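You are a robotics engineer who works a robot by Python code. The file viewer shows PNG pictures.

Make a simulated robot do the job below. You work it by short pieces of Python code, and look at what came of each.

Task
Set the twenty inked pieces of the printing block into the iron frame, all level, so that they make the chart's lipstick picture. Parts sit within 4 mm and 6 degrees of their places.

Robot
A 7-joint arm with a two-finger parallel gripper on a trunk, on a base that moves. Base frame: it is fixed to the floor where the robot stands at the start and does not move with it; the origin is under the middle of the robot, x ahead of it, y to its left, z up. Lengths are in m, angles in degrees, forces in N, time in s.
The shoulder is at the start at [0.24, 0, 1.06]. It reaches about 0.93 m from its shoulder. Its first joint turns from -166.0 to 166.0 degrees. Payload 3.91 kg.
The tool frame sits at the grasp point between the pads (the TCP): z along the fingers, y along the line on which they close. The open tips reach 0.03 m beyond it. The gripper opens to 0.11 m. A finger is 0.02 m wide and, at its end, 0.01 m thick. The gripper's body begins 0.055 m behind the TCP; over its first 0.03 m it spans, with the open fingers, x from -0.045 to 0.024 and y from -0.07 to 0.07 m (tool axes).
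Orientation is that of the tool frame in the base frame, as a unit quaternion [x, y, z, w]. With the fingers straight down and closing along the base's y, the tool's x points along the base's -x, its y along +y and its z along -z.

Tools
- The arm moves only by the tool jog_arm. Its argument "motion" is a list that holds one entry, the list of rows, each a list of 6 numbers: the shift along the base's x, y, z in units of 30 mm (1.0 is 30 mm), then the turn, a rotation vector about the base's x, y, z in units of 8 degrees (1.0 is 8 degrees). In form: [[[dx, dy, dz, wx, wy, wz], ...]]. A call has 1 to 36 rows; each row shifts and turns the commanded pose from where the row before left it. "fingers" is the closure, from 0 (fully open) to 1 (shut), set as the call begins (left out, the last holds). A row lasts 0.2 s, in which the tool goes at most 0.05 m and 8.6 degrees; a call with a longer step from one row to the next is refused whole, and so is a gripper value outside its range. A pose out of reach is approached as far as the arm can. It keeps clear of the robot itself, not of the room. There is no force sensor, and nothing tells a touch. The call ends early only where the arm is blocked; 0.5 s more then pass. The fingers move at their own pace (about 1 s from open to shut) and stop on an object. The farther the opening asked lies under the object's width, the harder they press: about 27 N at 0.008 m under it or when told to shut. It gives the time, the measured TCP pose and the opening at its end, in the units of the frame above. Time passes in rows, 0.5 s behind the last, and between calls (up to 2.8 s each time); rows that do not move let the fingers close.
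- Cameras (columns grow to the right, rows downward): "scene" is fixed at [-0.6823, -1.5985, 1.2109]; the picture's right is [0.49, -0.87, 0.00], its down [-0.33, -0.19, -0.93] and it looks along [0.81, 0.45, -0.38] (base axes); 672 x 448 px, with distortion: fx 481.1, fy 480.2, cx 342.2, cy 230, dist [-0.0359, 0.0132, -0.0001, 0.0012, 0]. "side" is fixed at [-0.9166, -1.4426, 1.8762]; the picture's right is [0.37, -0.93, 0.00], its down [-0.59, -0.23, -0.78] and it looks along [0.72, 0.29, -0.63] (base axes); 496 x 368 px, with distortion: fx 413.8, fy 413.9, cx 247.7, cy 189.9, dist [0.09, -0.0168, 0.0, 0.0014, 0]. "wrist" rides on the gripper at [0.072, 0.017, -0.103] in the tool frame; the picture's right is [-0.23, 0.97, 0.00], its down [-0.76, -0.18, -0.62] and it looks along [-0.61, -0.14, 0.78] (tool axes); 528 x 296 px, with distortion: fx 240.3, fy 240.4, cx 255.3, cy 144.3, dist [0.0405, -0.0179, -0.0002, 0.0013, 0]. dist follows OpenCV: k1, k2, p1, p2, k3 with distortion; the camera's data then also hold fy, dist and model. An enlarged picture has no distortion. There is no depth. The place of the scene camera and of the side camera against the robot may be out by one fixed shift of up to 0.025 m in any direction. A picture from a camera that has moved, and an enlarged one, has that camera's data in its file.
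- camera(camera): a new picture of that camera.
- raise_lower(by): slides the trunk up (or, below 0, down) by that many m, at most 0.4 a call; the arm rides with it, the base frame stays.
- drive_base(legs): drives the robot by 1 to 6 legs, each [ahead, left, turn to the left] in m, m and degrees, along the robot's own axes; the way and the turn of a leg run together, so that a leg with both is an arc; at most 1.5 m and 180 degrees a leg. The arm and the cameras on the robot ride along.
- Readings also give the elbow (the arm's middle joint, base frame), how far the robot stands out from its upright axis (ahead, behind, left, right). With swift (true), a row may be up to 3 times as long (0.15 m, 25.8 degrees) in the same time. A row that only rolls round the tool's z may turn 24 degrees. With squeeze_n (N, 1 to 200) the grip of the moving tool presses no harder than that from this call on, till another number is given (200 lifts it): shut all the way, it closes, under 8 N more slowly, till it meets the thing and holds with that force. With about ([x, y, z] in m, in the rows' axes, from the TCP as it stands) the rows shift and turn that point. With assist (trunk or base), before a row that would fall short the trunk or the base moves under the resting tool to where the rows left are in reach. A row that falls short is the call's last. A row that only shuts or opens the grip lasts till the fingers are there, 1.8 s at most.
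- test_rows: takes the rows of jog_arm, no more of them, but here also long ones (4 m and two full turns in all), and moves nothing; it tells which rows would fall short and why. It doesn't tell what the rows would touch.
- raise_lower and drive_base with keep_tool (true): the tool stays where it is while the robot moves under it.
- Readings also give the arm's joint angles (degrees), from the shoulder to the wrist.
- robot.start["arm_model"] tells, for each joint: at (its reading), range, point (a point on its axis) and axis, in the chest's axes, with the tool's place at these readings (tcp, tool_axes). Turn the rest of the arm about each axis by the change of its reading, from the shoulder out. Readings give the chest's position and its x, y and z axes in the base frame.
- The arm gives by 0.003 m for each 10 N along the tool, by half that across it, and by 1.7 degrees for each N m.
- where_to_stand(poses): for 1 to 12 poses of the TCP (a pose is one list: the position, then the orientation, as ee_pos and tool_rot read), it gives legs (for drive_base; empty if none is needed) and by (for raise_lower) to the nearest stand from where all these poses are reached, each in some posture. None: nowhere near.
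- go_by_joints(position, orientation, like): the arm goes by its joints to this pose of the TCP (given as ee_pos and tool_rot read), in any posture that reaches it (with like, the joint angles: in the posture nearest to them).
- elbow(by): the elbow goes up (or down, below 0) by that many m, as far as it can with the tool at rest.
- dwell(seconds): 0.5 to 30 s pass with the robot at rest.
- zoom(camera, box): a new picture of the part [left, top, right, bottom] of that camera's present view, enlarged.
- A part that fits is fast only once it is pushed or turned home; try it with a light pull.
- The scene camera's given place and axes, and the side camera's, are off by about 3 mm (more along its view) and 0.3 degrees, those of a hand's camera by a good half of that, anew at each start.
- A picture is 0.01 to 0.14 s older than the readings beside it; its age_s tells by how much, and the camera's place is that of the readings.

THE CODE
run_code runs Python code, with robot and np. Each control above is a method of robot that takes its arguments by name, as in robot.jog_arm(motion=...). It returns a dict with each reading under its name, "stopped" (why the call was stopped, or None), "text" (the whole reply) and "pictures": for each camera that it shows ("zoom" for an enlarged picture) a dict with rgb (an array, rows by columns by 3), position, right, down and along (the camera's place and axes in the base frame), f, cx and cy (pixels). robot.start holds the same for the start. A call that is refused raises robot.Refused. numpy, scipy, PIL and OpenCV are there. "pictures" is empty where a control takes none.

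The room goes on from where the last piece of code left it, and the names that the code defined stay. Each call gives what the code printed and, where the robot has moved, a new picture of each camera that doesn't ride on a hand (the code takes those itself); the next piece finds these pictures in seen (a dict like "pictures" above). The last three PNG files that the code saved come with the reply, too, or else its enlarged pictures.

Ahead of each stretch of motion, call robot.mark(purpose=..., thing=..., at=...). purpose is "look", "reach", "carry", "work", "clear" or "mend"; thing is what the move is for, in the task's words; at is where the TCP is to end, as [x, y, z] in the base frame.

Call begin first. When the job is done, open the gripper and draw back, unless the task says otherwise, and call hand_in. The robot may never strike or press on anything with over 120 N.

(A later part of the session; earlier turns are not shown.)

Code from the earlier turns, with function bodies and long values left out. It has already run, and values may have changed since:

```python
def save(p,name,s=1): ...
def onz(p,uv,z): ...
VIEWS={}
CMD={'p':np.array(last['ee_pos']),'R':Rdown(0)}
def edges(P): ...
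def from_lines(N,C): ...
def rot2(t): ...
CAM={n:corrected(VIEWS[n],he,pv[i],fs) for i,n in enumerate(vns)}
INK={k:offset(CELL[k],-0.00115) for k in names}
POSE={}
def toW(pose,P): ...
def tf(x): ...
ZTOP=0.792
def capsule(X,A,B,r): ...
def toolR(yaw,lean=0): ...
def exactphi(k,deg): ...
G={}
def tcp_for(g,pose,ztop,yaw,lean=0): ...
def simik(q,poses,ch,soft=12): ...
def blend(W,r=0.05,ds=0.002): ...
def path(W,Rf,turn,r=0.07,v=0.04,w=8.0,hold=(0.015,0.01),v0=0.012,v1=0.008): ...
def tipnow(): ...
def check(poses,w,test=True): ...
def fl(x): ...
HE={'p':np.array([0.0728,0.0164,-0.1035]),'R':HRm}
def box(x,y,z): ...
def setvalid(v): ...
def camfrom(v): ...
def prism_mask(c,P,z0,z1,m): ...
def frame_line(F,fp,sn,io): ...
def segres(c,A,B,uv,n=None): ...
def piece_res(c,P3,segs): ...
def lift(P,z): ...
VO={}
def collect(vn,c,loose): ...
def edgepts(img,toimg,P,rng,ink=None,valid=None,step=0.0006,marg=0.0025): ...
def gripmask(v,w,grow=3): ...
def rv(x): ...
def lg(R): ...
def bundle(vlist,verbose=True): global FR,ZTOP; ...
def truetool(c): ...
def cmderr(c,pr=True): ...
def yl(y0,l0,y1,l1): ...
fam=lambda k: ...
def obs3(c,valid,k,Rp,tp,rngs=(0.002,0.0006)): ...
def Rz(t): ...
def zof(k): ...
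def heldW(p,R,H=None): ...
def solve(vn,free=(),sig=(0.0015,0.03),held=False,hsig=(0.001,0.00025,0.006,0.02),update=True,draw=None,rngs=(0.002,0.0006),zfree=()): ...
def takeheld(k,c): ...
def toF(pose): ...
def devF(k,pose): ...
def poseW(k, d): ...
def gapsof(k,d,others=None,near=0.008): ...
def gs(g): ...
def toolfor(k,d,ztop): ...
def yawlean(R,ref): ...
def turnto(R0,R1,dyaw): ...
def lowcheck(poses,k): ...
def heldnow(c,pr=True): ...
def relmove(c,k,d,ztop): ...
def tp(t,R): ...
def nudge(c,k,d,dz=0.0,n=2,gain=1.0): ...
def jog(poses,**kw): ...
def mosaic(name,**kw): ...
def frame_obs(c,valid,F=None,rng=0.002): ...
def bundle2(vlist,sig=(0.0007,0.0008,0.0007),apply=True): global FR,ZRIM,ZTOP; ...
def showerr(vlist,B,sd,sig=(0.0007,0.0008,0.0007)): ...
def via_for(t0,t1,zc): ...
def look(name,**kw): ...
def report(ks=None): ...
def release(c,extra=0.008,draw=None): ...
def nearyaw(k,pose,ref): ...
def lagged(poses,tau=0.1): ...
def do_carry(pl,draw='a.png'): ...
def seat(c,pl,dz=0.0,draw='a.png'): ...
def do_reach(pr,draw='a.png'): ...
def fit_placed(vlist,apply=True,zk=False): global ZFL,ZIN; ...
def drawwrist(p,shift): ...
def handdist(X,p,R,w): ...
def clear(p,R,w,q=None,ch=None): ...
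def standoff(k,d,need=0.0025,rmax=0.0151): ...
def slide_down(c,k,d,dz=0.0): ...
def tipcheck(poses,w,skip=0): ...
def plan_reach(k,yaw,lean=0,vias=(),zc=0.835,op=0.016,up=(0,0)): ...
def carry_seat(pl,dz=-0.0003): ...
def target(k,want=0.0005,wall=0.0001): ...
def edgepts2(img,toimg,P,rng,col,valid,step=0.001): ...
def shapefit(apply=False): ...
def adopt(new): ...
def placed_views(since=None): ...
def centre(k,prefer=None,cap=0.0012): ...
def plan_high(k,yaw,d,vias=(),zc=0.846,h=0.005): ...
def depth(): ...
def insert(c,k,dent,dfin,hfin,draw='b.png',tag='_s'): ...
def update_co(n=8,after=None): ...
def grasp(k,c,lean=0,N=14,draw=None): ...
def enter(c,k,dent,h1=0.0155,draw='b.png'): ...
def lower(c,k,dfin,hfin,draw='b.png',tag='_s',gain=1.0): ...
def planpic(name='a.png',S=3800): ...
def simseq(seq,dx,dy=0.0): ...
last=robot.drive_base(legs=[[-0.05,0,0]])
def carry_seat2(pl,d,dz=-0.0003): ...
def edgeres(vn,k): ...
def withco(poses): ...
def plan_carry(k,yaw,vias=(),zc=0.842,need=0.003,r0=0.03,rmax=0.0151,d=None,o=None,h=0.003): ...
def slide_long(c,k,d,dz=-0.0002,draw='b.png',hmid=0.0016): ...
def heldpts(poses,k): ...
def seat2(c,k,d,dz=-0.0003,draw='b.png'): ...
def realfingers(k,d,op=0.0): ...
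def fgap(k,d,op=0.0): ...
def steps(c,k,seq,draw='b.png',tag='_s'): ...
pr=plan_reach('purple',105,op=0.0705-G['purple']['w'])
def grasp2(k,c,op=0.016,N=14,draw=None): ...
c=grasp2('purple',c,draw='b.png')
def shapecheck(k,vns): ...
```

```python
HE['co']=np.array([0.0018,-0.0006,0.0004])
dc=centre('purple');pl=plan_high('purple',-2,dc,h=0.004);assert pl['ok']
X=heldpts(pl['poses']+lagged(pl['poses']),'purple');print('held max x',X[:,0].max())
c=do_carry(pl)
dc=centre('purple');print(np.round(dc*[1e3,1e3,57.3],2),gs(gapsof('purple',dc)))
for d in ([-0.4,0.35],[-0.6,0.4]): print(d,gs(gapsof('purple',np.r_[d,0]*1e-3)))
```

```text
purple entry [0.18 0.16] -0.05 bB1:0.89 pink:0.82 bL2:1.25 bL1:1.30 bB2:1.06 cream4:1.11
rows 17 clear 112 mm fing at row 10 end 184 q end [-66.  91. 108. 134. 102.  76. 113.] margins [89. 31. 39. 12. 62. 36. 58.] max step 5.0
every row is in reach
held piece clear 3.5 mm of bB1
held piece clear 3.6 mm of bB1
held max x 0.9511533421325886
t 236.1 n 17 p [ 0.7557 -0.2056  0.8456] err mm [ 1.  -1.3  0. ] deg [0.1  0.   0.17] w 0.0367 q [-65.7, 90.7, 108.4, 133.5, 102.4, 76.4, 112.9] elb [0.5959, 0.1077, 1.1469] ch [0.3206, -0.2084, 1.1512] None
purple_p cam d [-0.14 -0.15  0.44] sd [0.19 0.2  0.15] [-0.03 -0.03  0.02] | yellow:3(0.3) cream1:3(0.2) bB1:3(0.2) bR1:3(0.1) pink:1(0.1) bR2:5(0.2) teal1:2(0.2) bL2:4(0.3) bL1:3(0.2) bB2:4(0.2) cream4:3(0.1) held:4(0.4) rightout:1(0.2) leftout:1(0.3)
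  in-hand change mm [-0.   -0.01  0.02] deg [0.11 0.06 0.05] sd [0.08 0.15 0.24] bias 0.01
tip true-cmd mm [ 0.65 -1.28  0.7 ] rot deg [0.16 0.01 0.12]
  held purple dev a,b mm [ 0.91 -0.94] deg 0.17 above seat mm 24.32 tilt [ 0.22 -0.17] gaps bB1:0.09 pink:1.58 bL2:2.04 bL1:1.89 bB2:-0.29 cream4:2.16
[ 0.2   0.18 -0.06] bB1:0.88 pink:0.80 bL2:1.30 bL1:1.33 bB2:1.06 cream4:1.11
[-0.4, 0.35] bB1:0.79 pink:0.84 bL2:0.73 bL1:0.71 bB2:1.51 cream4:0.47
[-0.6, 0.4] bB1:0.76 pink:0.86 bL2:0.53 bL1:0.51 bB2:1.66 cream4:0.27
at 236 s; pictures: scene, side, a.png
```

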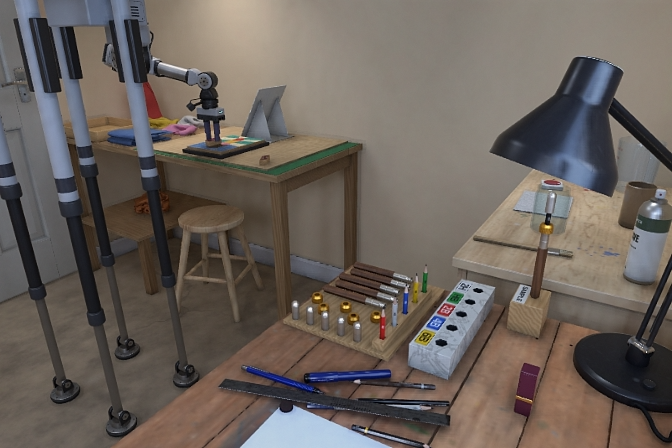

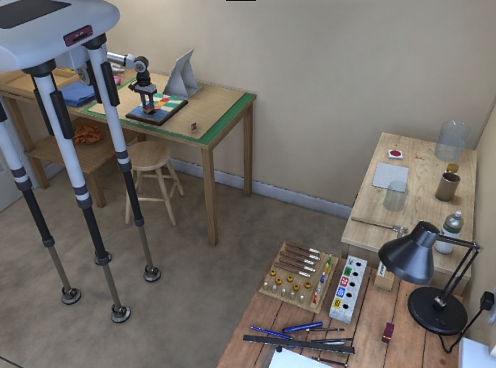

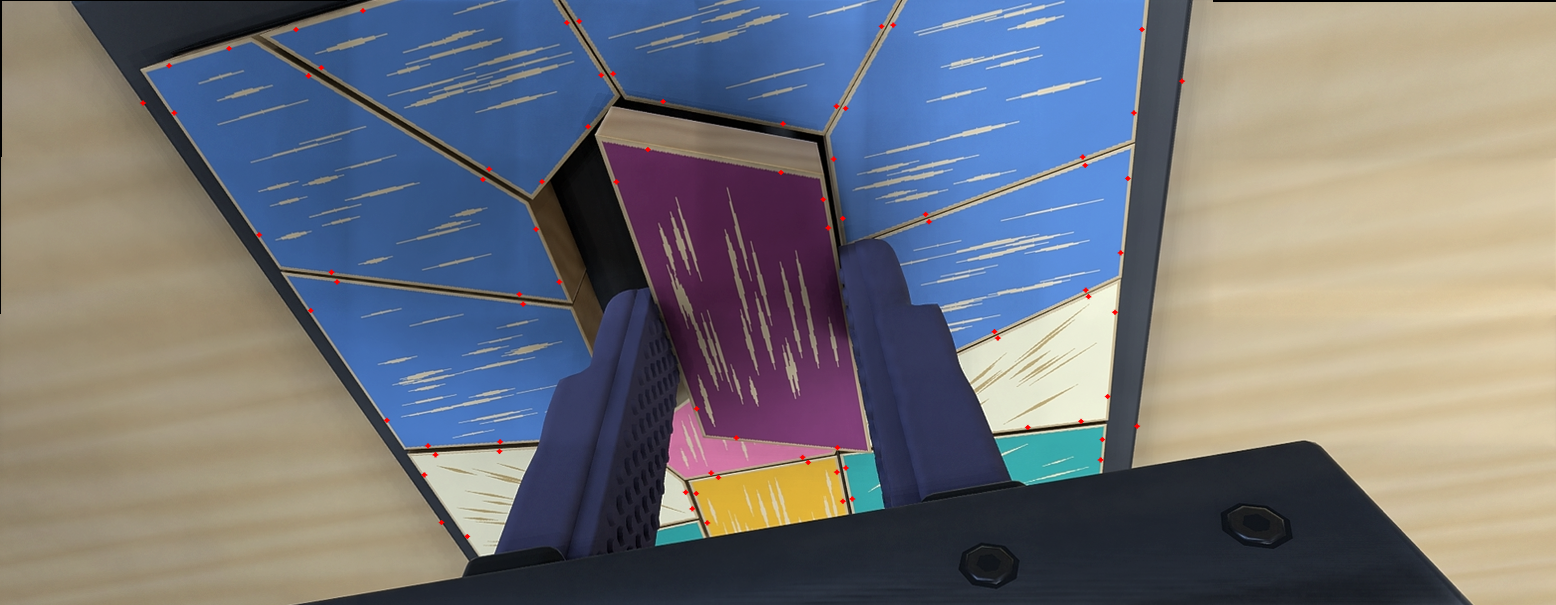

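```python
c=enter(c,'purple',np.array([0.0003,-0.00005,-0.0005]))
```

```text
side move mm [ 0.9   0.56 -0.  ] down 8.8
t 237.2 n 4 p [ 0.7586 -0.2045  0.8371] err mm [ 2.9 -0.9  0.3] deg [ 0.32 -0.17 -0.09] w 0.0367 q [-65.4, 90.2, 109.6, 132.7, 103.5, 75.7, 113.5] elb [0.6016, 0.1025, 1.1416] ch [0.3205, -0.2083, 1.1512] None
purple_e cam d [-0.85 -0.3   0.5 ] sd [0.2  0.21 0.14] [ 0.03 -0.01 -0.06] | yellow:3(0.3) cream1:3(0.2) bB1:3(0.2) bR1:3(0.2) pink:1(0.0) bR2:5(0.1) teal1:1(0.1) bL2:4(0.3) bL1:3(0.3) bB2:4(0.2) cream4:2(0.2) held:4(0.2) rightout:1(0.2) leftout:1(0.4)
  in-hand change mm [-0.01 -0.01  0.01] deg [0.06 0.1  0.04] sd [0.09 0.23 0.43] bias 0.00
   bB1 moved mm [0.06 0.05] deg -0.02 bias 0.04 dz 0.00 sd [0.19 0.13]
   pink moved mm [ 0.02 -0.  ] deg 0.02 bias 0.00 dz 0.00 sd [0.21 0.5 ]
   bL2 moved mm [0.04 0.02] deg 0.01 bias -0.06 dz -0.00 sd [0.15 0.12]
   bL1 moved mm [-0.01 -0.  ] deg 0.01 bias -0.08 dz -0.00 sd [0.15 0.15]
tip true-cmd mm [ 1.71 -1.18  0.97] rot deg [ 0.27 -0.17 -0.19]
  held purple dev a,b mm [0.16 0.98] deg -0.30 above seat mm 15.78 tilt [ 0.21 -0.24] gaps bB1:1.44 pink:-0.06 bL2:1.17 bL1:1.27 bB2:1.72 cream4:0.80
at 237 s; pictures: scene, side, b.png
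```

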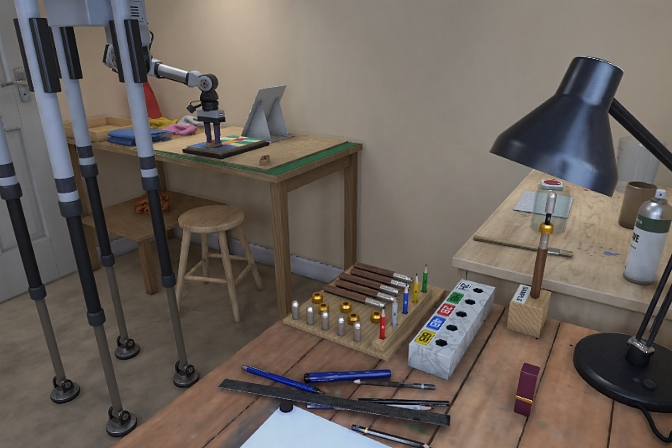

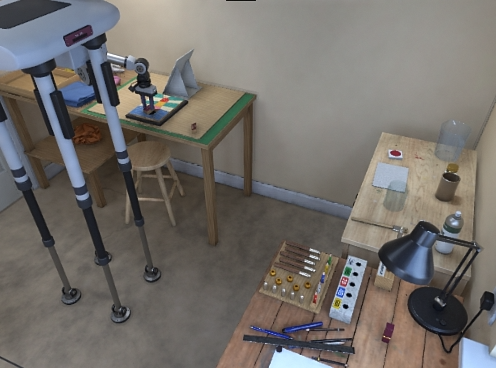

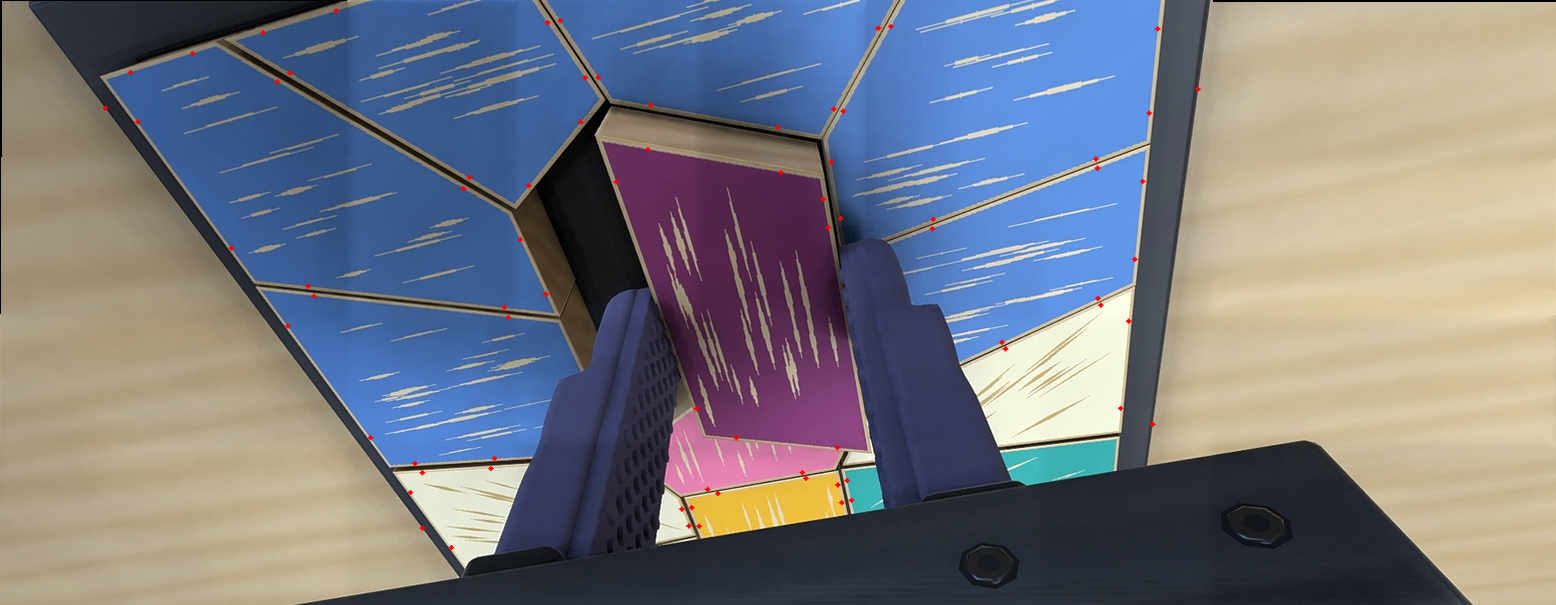

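```python
c=lower(c,'purple',np.array([-0.0007,0.0003,0]),depth()+0.0007)
```

```text
move mm [ -0.67   0.87 -10.75]
t 238.1 n 3 p [ 0.7565 -0.2032  0.8278] err mm [ 1.4 -0.6  1.8] deg [-0.15 -0.28  0.07] w 0.0367 q [-65.7, 89.3, 111.0, 132.0, 104.6, 74.7, 113.7] elb [0.5989, 0.1046, 1.1325] ch [0.3204, -0.2083, 1.1513] None
purple_s cam d [ 0.06 -0.14 -0.72] sd [0.19 0.21 0.13] [0.02 0.02 0.  ] | cream1:2(0.2) bB1:2(0.1) bR1:3(0.1) pink:2(0.1) bR2:5(0.2) bL2:4(0.3) bL1:3(0.2) bB2:4(0.1) cream4:3(0.1) held:4(0.1) rightout:1(0.1) leftout:1(0.3)
  in-hand change mm [-0.   -0.    0.01] deg [0.01 0.05 0.01] sd [0.09 0.23 0.43] bias 0.00
   bB1 moved mm [ 0.07 -0.02] deg 0.03 bias 0.01 dz 0.00 sd [0.29 0.14]
   pink moved mm [0.09 0.03] deg -0.04 bias 0.01 dz 0.00 sd [0.22 0.18]
   bL2 moved mm [-0.04 -0.01] deg -0.00 bias -0.06 dz -0.00 sd [0.16 0.12]
   bL1 moved mm [-0.01 -0.02] deg 0.00 bias -0.06 dz -0.00 sd [0.16 0.16]
tip true-cmd mm [ 1.59 -0.89  1.1 ] rot deg [-0.11 -0.26  0.04]
  held purple dev a,b mm [-1.02  0.16] deg 0.23 above seat mm 5.17 tilt [-0.32 -0.1 ] gaps bB1:0.25 pink:1.28 bL2:0.13 bL1:-0.10 bB2:1.60 cream4:0.04
at 238 s; pictures: scene, side, b.png
```

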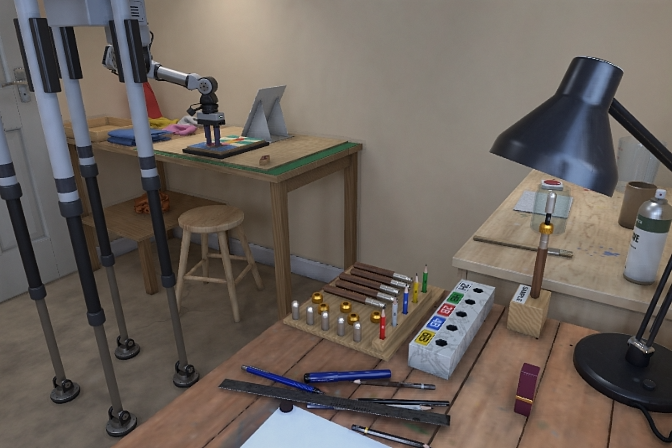

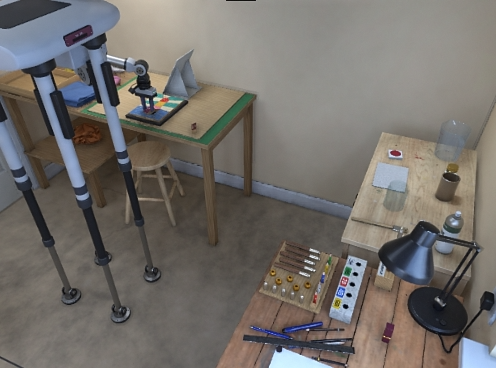

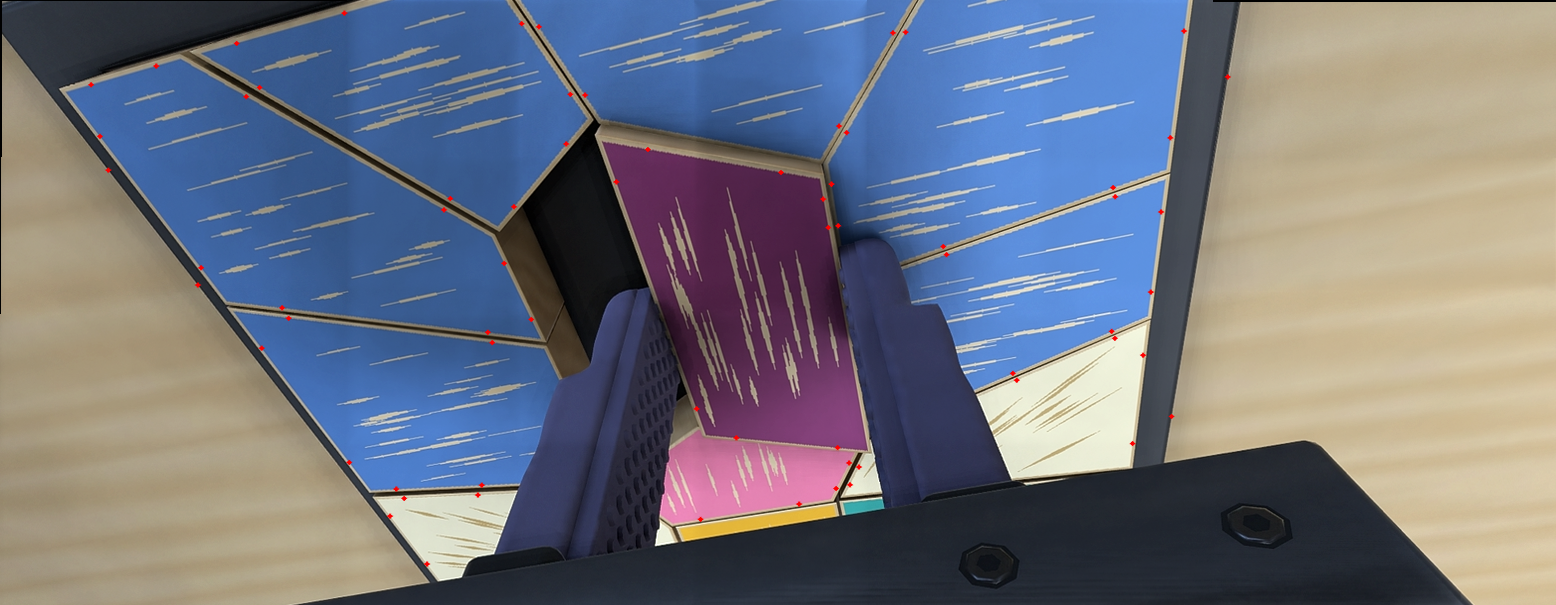

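```python
c=release(c)
_=solve('purple_r',free=['purple'],zfree=['purple'],update=False,draw='a.png')
z=robot.zoom(camera='scene',box=[175,115,265,165]);save(z['pictures']['zoom']['rgb'],'b.png')
d=centre('maroon');print(np.round(d*[1e3,1e3,57.3],2),gs(gapsof('maroon',d)))
update_co(after='bL1_h')
pr=plan_reach('maroon',28,op=0.020);print(pr['ok'])
```

```text
opened 0.0454 t 238.9
purple_r cam d [-0.01 -0.1  -0.67] sd [0.18 0.19 0.13] [0.01 0.03 0.01] | purple:4(0.4) bB1:3(0.4) bR1:3(0.1) pink:4(0.2) bR2:5(0.1) bL2:4(0.3) bL1:3(0.4) bB2:4(0.2) cream4:3(0.1) rightout:1(0.1) leftout:1(0.6)
   purple moved mm [-0.11 -0.59] deg -0.24 bias -0.03 dz 0.00 sd [0.12 0.1 ]
   bL1 moved mm [ 0.02 -0.71] deg 0.10 bias -0.08 dz -0.00 sd [0.15 0.1 ]
  purple  dev [-0.42  0.08] deg -0.00 bB1:0.52 pink:1.16 bL2:0.85 bL1:-0.06 bB2:1.25 cream4:0.67
purple_r cam d [-0.01 -0.12 -0.68] sd [0.18 0.19 0.13] [ 0.01  0.02 -0.  ] | purple:4(0.4) bB1:3(0.3) bR1:3(0.2) pink:4(0.3) bR2:5(0.1) bL2:4(0.3) bL1:3(0.2) bB2:4(0.2) cream4:3(0.2) rightout:1(0.1) leftout:1(0.4)
   purple moved mm [ 0.01 -0.02] deg -0.01 bias -0.03 dz -0.02 sd [0.36 0.14]
[-0.18 -0.2  -0.01] purple:0.83 cream1:1.70 bB1:1.30 bR1:1.16 pink:0.71 bR2:0.91 bB2:0.69
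co [ 1.66 -1.19  0.53] [-0.02  0.06  0.01]
rows 11 clear 183 mm body at row 0 end 190 q end [-16.  80. 101. 119. 104.  86.  46.] margins [98. 33. 38. 12. 60. 28. 58.] max step 11.0
every row is in reach
yaw -2 -> 28 tips clear 2.3 mm of bL1
True
at 239 s; pictures: scene, side, a.png, b.png
```

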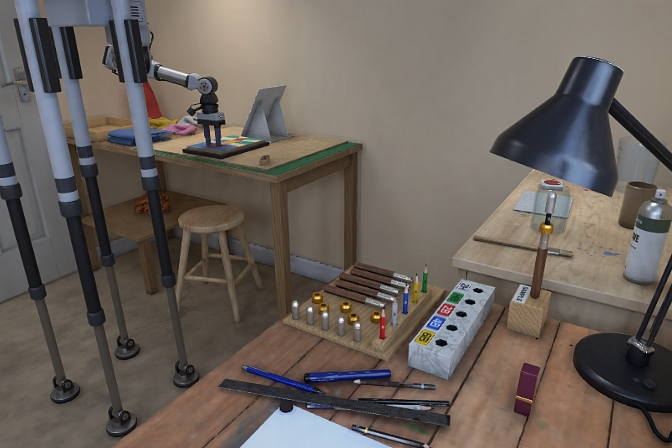

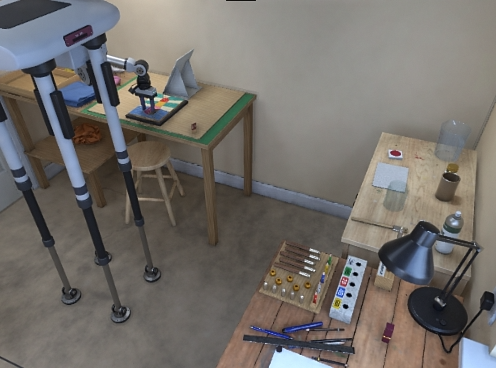

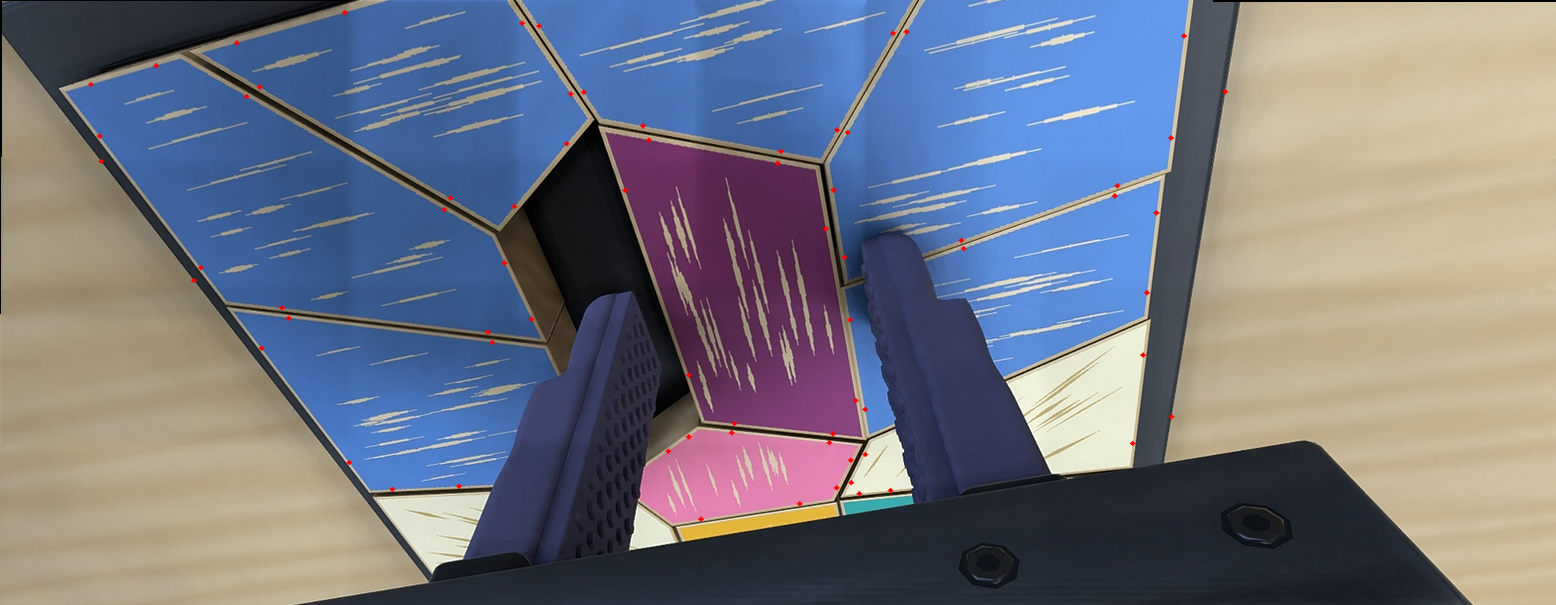

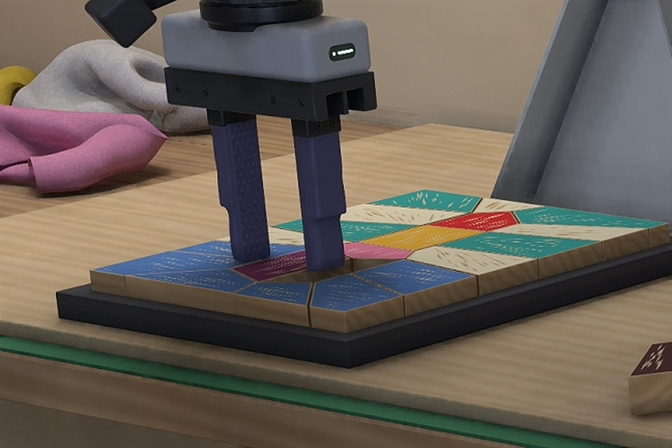

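```python
_=solve('purple_r',free=['bL1','bL2'],zfree=['bL1','bL2'],update=False)
c=do_reach(pr)
assert len(VO['maroon_h']['p']['maroon'])>=3
shapecheck('maroon',['maroon_h'])
c=grasp2('maroon',c,op=0.020,draw='b.png')
shapecheck('maroon',['maroon_g'])
```

```text
purple_r cam d [-0.01 -0.11 -0.71] sd [0.19 0.19 0.14] [0.   0.02 0.  ] | purple:4(0.4) bB1:3(0.3) bR1:3(0.1) pink:4(0.3) bR2:5(0.2) bL2:4(0.2) bL1:3(0.1) bB2:4(0.2) cream4:3(0.2) rightout:1(0.1) leftout:1(0.3)
   bL2 moved mm [0.13 0.06] deg 0.02 bias -0.00 dz -0.37 sd [0.27 0.2 ]
   bL1 moved mm [0.27 0.01] deg 0.10 bias -0.02 dz -0.34 sd [0.48 0.17]
t 241.8 n 11 p [ 0.7095 -0.5041  0.8395] err mm [ 1.8 -2.4 -0.7] deg [0.22 0.06 0.18] w 0.0454 q [-15.0, 80.0, 100.5, 118.9, 103.8, 86.1, 46.2] elb [0.7708, -0.1516, 1.0815] ch [0.3208, -0.2082, 1.1485] None
maroon_h cam d [-0.02 -0.05  0.19] sd [0.48 0.42 0.35] [ 0.01 -0.01  0.  ] | bR2:2(0.2) maroon:4(0.7)
   maroon moved mm [0.17 0.12] deg 0.08 bias 0.01 dz -0.00 sd [0.53 0.38]
tip true-cmd mm [ 1.53 -2.34 -0.24] rot deg [0.24 0.04 0.19]
maroon model edge angles [  31.7   90.  -151.9  -89.9] len [27.7 65.4 26.8 67.3]
   maroon_h [  32.1   90.  -151.6  -89.9] [27.9 65.2 26.9 67.3]
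t 244.5 n 1 p [ 0.7086 -0.5012  0.8154] err mm [ 2.3 -1.4  0.2] deg [0.22 0.06 0.11] w 0.0247 q [-15.1, 78.5, 103.4, 118.1, 106.4, 84.1, 46.5] elb [0.7665, -0.148, 1.0707] ch [0.3208, -0.2082, 1.1485] None
width read 24.7, piece 25.3
maroon_g cam d [-0.28 -0.1  -0.24] sd [0.36 0.43 0.33] [-0.02  0.02  0.02] | bR2:2(0.1) maroon:4(0.7)
   maroon moved mm [0.48 0.11] deg 0.01 bias 0.02 dz -0.00 sd [0.35 0.38]
tip true-cmd mm [ 1.97 -1.61  0.31] rot deg [0.19 0.03 0.11]
grip depth mm 4.68 grip centre off mm [-0.07 -0.08 -0.  ]
maroon model edge angles [  31.7   90.  -151.9  -89.9] len [27.7 65.4 26.8 67.3]
   maroon_g [  32.3   90.  -151.5  -89.9] [28.  65.2 27.  67.3]
at 245 s; pictures: scene, side, a.png, b.png
```

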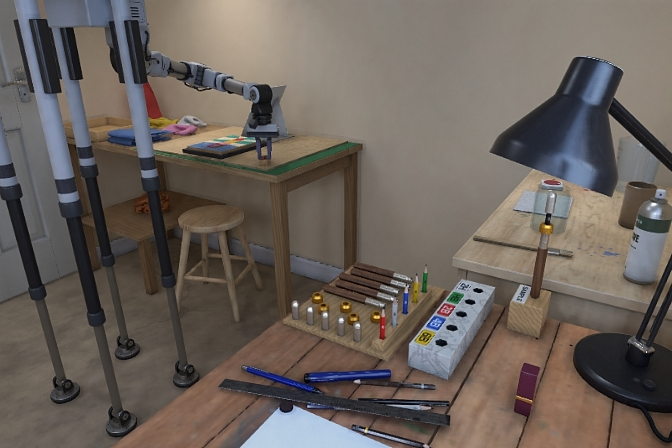

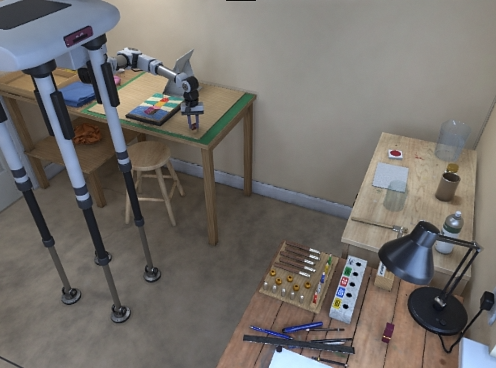

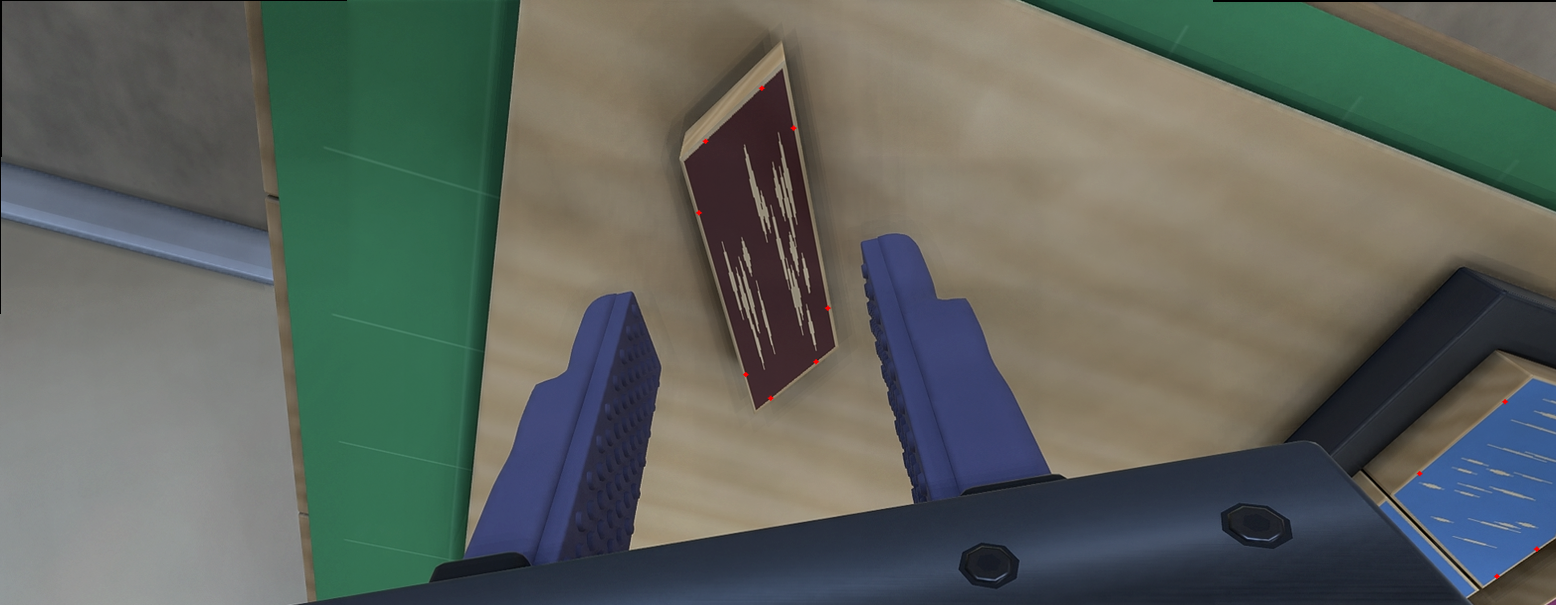

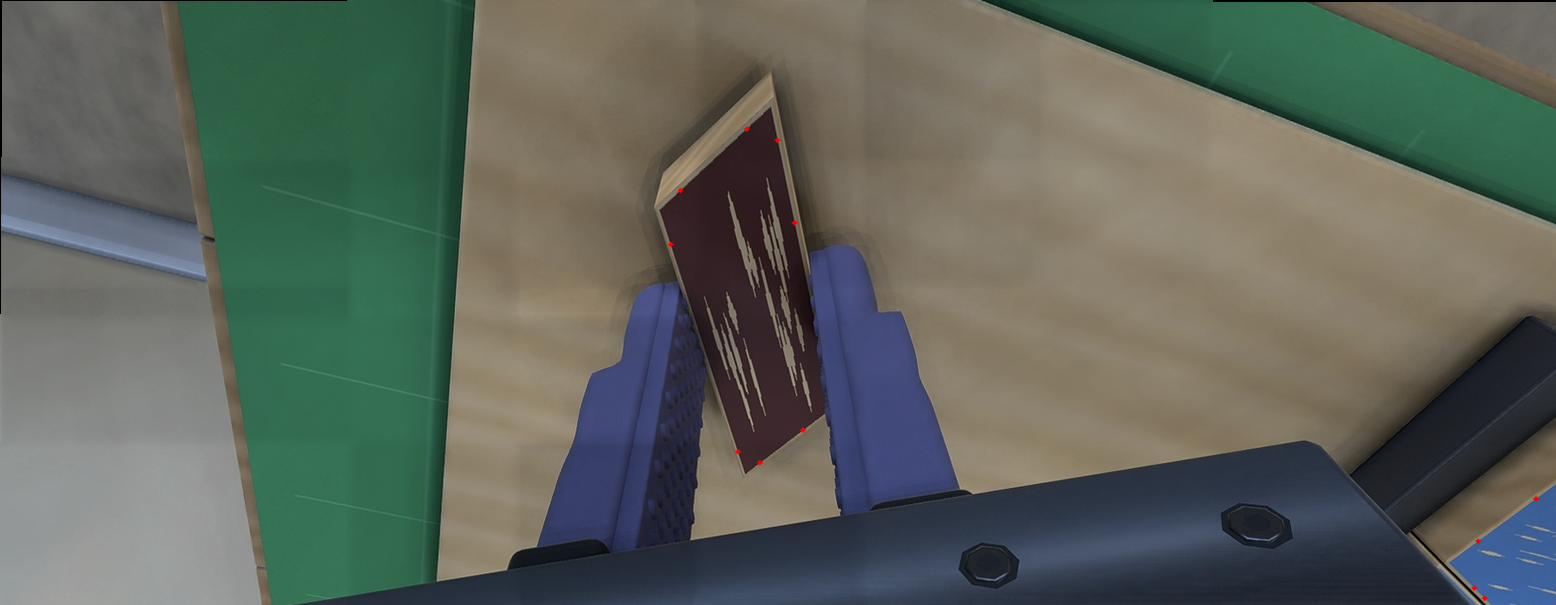

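```python
HE['co']=np.array([0.0017,-0.0013,0.0004])
dc=centre('maroon');pl=plan_high('maroon',178,dc,h=0.004);assert pl['ok']
c=do_carry(pl)
dc=centre('maroon');print(np.round(dc*[1e3,1e3,57.3],2),gs(gapsof('maroon',dc)))
```

```text
maroon entry [-0.18 -0.2 ] -0.01 purple:0.83 cream1:1.70 bB1:1.30 bR1:1.16 pink:0.71 bR2:0.91 bB2:0.69
rows 22 clear 122 mm cam at row 20 end 122 q end [-66.  72. 101. 134. 110.  95. -67.] margins [ 98.  43.  45.  12.  54.  18. 105.] max step 8.0
every row is in reach
held piece clear 3.6 mm of bB1
held piece clear 3.6 mm of bB1
t 249.3 n 22 p [ 0.754  -0.2374  0.8461] err mm [ 0.4 -2.1  0.9] deg [ 0.05 -0.01 -0.01] w 0.0246 q [-65.5, 71.7, 100.6, 133.5, 110.4, 95.1, -66.3] elb [0.5915, 0.0868, 1.0309] ch [0.3208, -0.208, 1.1504] None
maroon_p cam d [ 0.4   0.68 -0.45] sd [0.19 0.2  0.14] [-0.    0.   -0.06] | purple:2(0.4) bR1:3(0.2) pink:5(0.1) bR2:4(0.2) teal1:2(0.1) bL2:4(0.2) bL1:4(0.4) bB2:1(0.1) cream4:4(0.3) held:4(0.6) rightout:1(0.2) leftout:1(0.6) bottomout:1(0.3)
  in-hand change mm [ 0.   -0.01 -0.02] deg [0.05 0.08 0.01] sd [0.07 0.15 0.24] bias 0.03
tip true-cmd mm [ 0.77 -0.84  0.58] rot deg [ 0.15 -0.07 -0.11]
  held maroon dev a,b mm [-0.6  -1.14] deg -0.12 above seat mm 24.16 tilt [ 0.25 -0.18] gaps purple:0.33 cream1:2.64 bB1:0.55 bR1:1.54 pink:1.31 bR2:1.39 bB2:0.12
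[-0.15 -0.21 -0.05] purple:0.84 cream1:1.65 bB1:1.31 bR1:1.14 pink:0.69 bR2:0.93 bB2:0.67
at 249 s; pictures: scene, side, a.png
```

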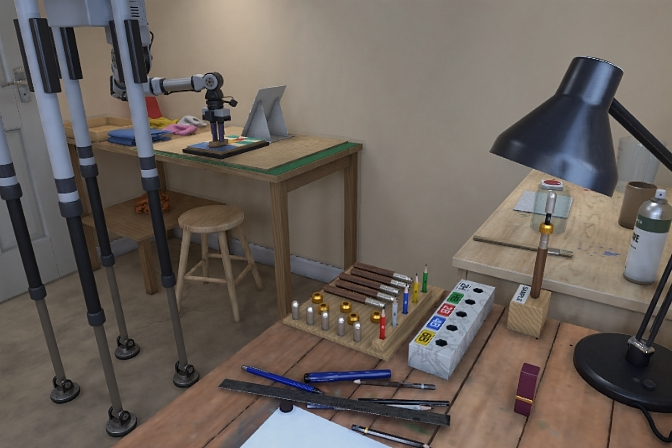

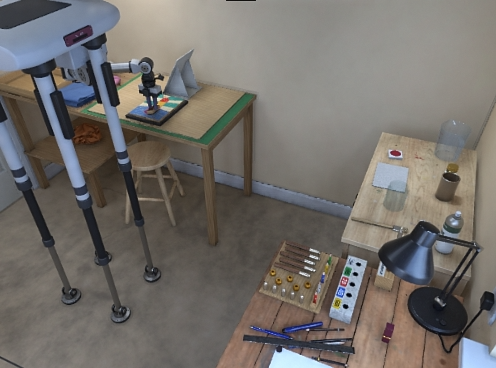

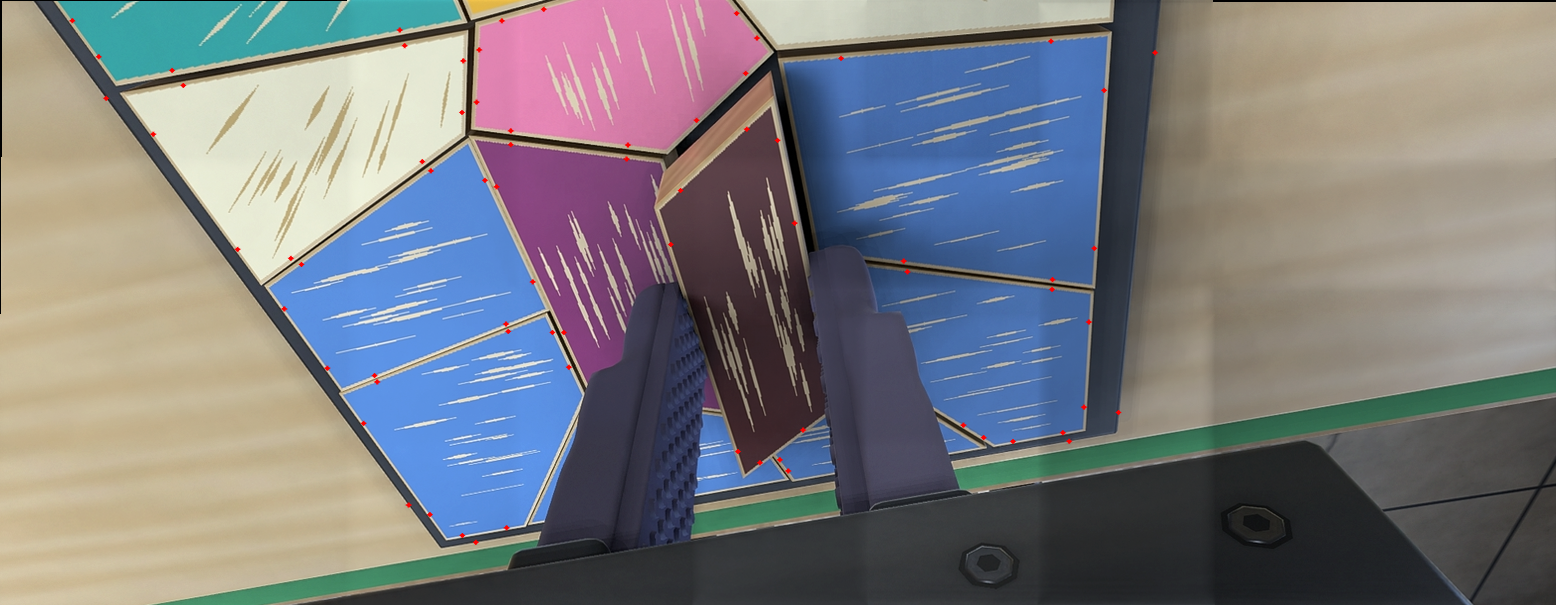

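```python
c=enter(c,'maroon',np.array([-0.0003,-0.00065,-0.0005]))
```

```text
side move mm [ 0.46 -0.34  0.  ] down 8.7
t 250.6 n 4 p [ 0.7549 -0.2368  0.8377] err mm [ 0.7 -1.3  1.1] deg [ 0.19  0.16 -0.1 ] w 0.0246 q [-65.8, 70.3, 101.5, 132.5, 111.7, 95.0, -65.4] elb [0.5905, 0.0861, 1.0254] ch [0.32, -0.2076, 1.1509] None
maroon_e cam d [ 0.32 -0.06 -0.34] sd [0.19 0.2  0.14] [-0.01  0.01 -0.02] | purple:2(0.4) bB1:2(0.1) bR1:3(0.1) pink:5(0.1) bR2:4(0.2) teal1:2(0.1) bL2:5(0.2) bL1:4(0.3) bB2:1(0.0) cream4:4(0.2) held:4(0.5) rightout:1(0.2) leftout:1(0.5) bottomout:1(0.2)
  in-hand change mm [ 0.   -0.01 -0.03] deg [0.02 0.25 0.01] sd [0.08 0.24 0.44] bias 0.03
   purple moved mm [-0.1  -0.05] deg -0.01 bias -0.02 dz 0.00 sd [0.23 0.18]
   bR1 moved mm [-0.07  0.01] deg -0.03 bias 0.04 dz 0.00 sd [0.14 0.14]
   pink moved mm [-0.05  0.02] deg -0.03 bias 0.04 dz 0.00 sd [0.12 0.11]
   bR2 moved mm [-0.08  0.03] deg -0.02 bias 0.00 dz 0.00 sd [0.16 0.14]
   bB2 moved mm [ 0.02 -0.09] deg 0.00 bias -0.01 dz -0.00 sd [0.49 0.23]
tip true-cmd mm [ 0.57 -1.11  0.96] rot deg [ 0.1   0.18 -0.22]
  held maroon dev a,b mm [-0.02 -0.82] deg -0.13 above seat mm 15.85 tilt [0.2  0.22] gaps purple:0.87 cream1:2.24 bB1:1.20 bR1:0.97 pink:1.27 bR2:0.79 bB2:0.11
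at 251 s; pictures: scene, side, b.png
```

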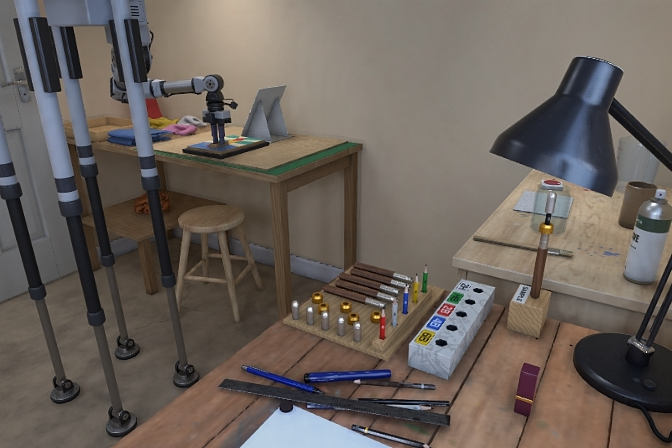

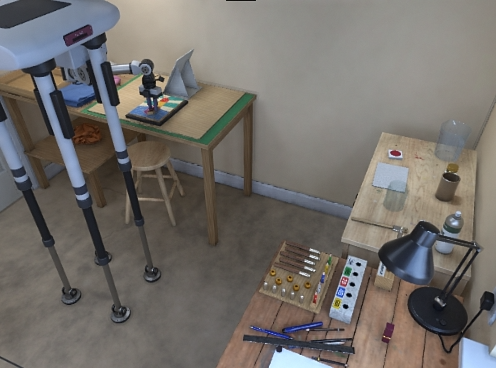

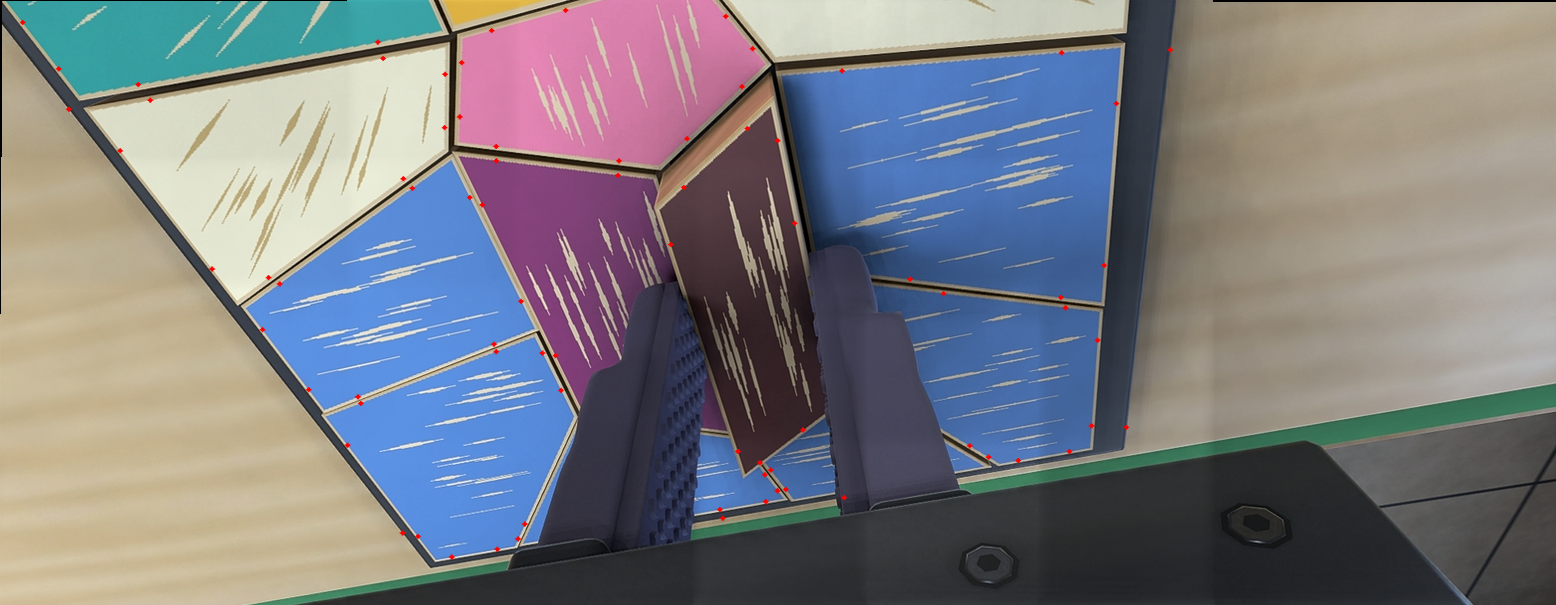

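```python
c=lower(c,'maroon',centre('maroon'),depth()+0.0009,gain=0.7)
```

```text
move mm [  0.6    0.08 -10.32]
t 251.5 n 3 p [ 0.7554 -0.2361  0.8274] err mm [ 0.9 -0.7  1.2] deg [-0.13  0.09 -0.28] w 0.0246 q [-66.4, 69.7, 103.1, 132.1, 113.2, 93.6, -64.8] elb [0.5869, 0.0842, 1.0211] ch [0.32, -0.2077, 1.1509] None
maroon_s cam d [-0.06  0.21 -0.22] sd [0.18 0.19 0.14] [ 0.   -0.    0.02] | purple:2(0.4) cream1:2(0.3) bB1:1(0.1) bR1:4(0.1) pink:4(0.1) bR2:3(0.0) teal1:1(0.1) bL2:3(0.3) bL1:4(0.3) bB2:1(0.0) cream4:4(0.2) held:4(0.5) rightout:1(0.1) leftout:1(0.2)
  in-hand change mm [ 0.   -0.   -0.02] deg [-0.   0.2  0. ] sd [0.08 0.24 0.44] bias 0.03
   purple moved mm [ 0.04 -0.08] deg -0.01 bias -0.00 dz -0.00 sd [0.23 0.18]
   bR1 moved mm [0.05 0.02] deg 0.00 bias 0.04 dz 0.00 sd [0.15 0.11]
   pink moved mm [ 0.03 -0.02] deg 0.02 bias 0.03 dz 0.00 sd [0.13 0.12]
   bR2 moved mm [ 0.02 -0.01] deg -0.02 bias 0.01 dz 0.00 sd [0.19 0.14]
   bB2 moved mm [ 0.   -0.02] deg -0.00 bias -0.00 dz -0.00 sd [0.49 0.23]
tip true-cmd mm [ 0.3  -1.3   1.03] rot deg [-0.17  0.13 -0.31]
  held maroon dev a,b mm [ 0.08 -0.69] deg -0.15 above seat mm 5.59 tilt [-0.    0.01] gaps purple:0.88 cream1:2.09 bB1:1.32 bR1:0.84 pink:1.22 bR2:0.72 bB2:0.18
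at 252 s; pictures: scene, side, b.png
```

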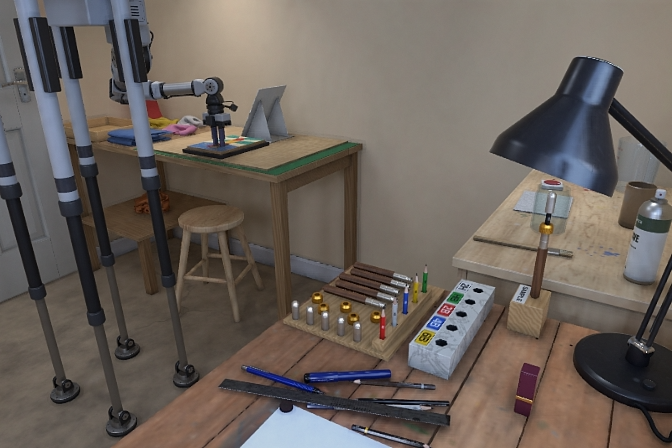

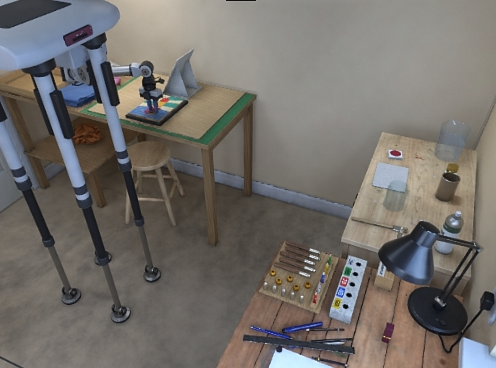

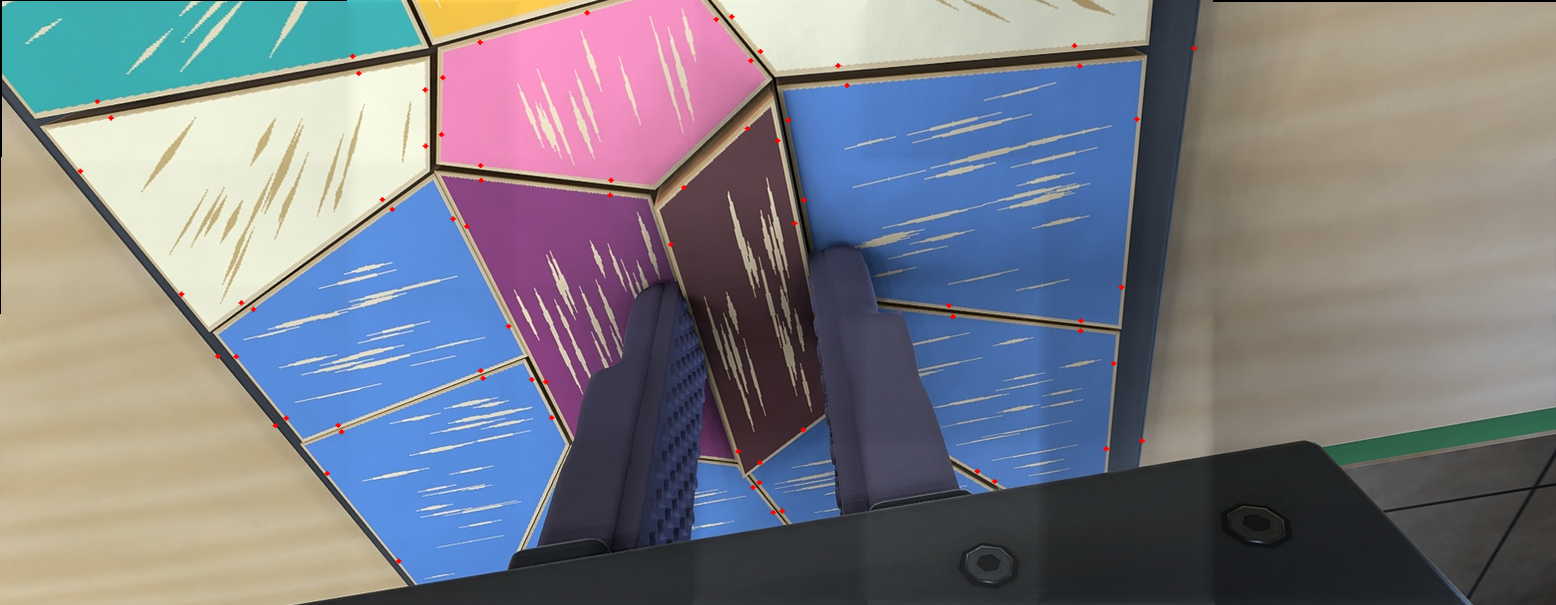

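```python
c=release(c)
_=solve('maroon_r',free=['maroon'],zfree=['maroon'],update=False,draw='a.png')
z=robot.zoom(camera='scene',box=[175,115,265,165]);save(z['pictures']['zoom']['rgb'],'b.png')
```

```text
opened 0.0334 t 252.3
maroon_r cam d [-0.03  0.2  -0.2 ] sd [0.17 0.18 0.15] [-0.   -0.01  0.02] | purple:4(0.6) cream1:2(0.3) bB1:2(0.3) bR1:4(0.2) pink:5(0.2) bR2:3(0.1) teal1:1(0.1) bL2:3(0.4) bL1:4(0.8) maroon:4(0.7) bB2:2(0.1) cream4:4(0.1) rightout:1(0.2)
   purple moved mm [ 0.13 -1.28] deg -0.10 bias -0.04 dz -0.00 sd [0.11 0.11]
   bL1 moved mm [0.05 0.84] deg -0.07 bias -0.05 dz 0.00 sd [0.11 0.14]
   maroon moved mm [ 0.23 -0.48] deg 0.27 bias 0.01 dz -0.00 sd [0.12 0.1 ]
  maroon  dev [ 0.55 -0.44] deg 0.12 purple:0.06 cream1:1.74 bB1:2.01 bR1:0.52 pink:1.14 bR2:0.20 bB2:0.10
maroon_r cam d [-0.01  0.16 -0.18] sd [0.17 0.17 0.15] [ 0.01 -0.01  0.02] | purple:4(0.4) cream1:2(0.3) bB1:2(0.3) bR1:4(0.2) pink:5(0.2) bR2:3(0.1) teal1:1(0.1) bL2:3(0.3) bL1:4(0.5) maroon:4(0.5) bB2:2(0.1) cream4:4(0.2) rightout:1(0.2)
   maroon moved mm [-0.14  0.03] deg 0.03 bias 0.05 dz -0.34 sd [0.35 0.13]
at 252 s; pictures: scene, side, a.png, b.png
```

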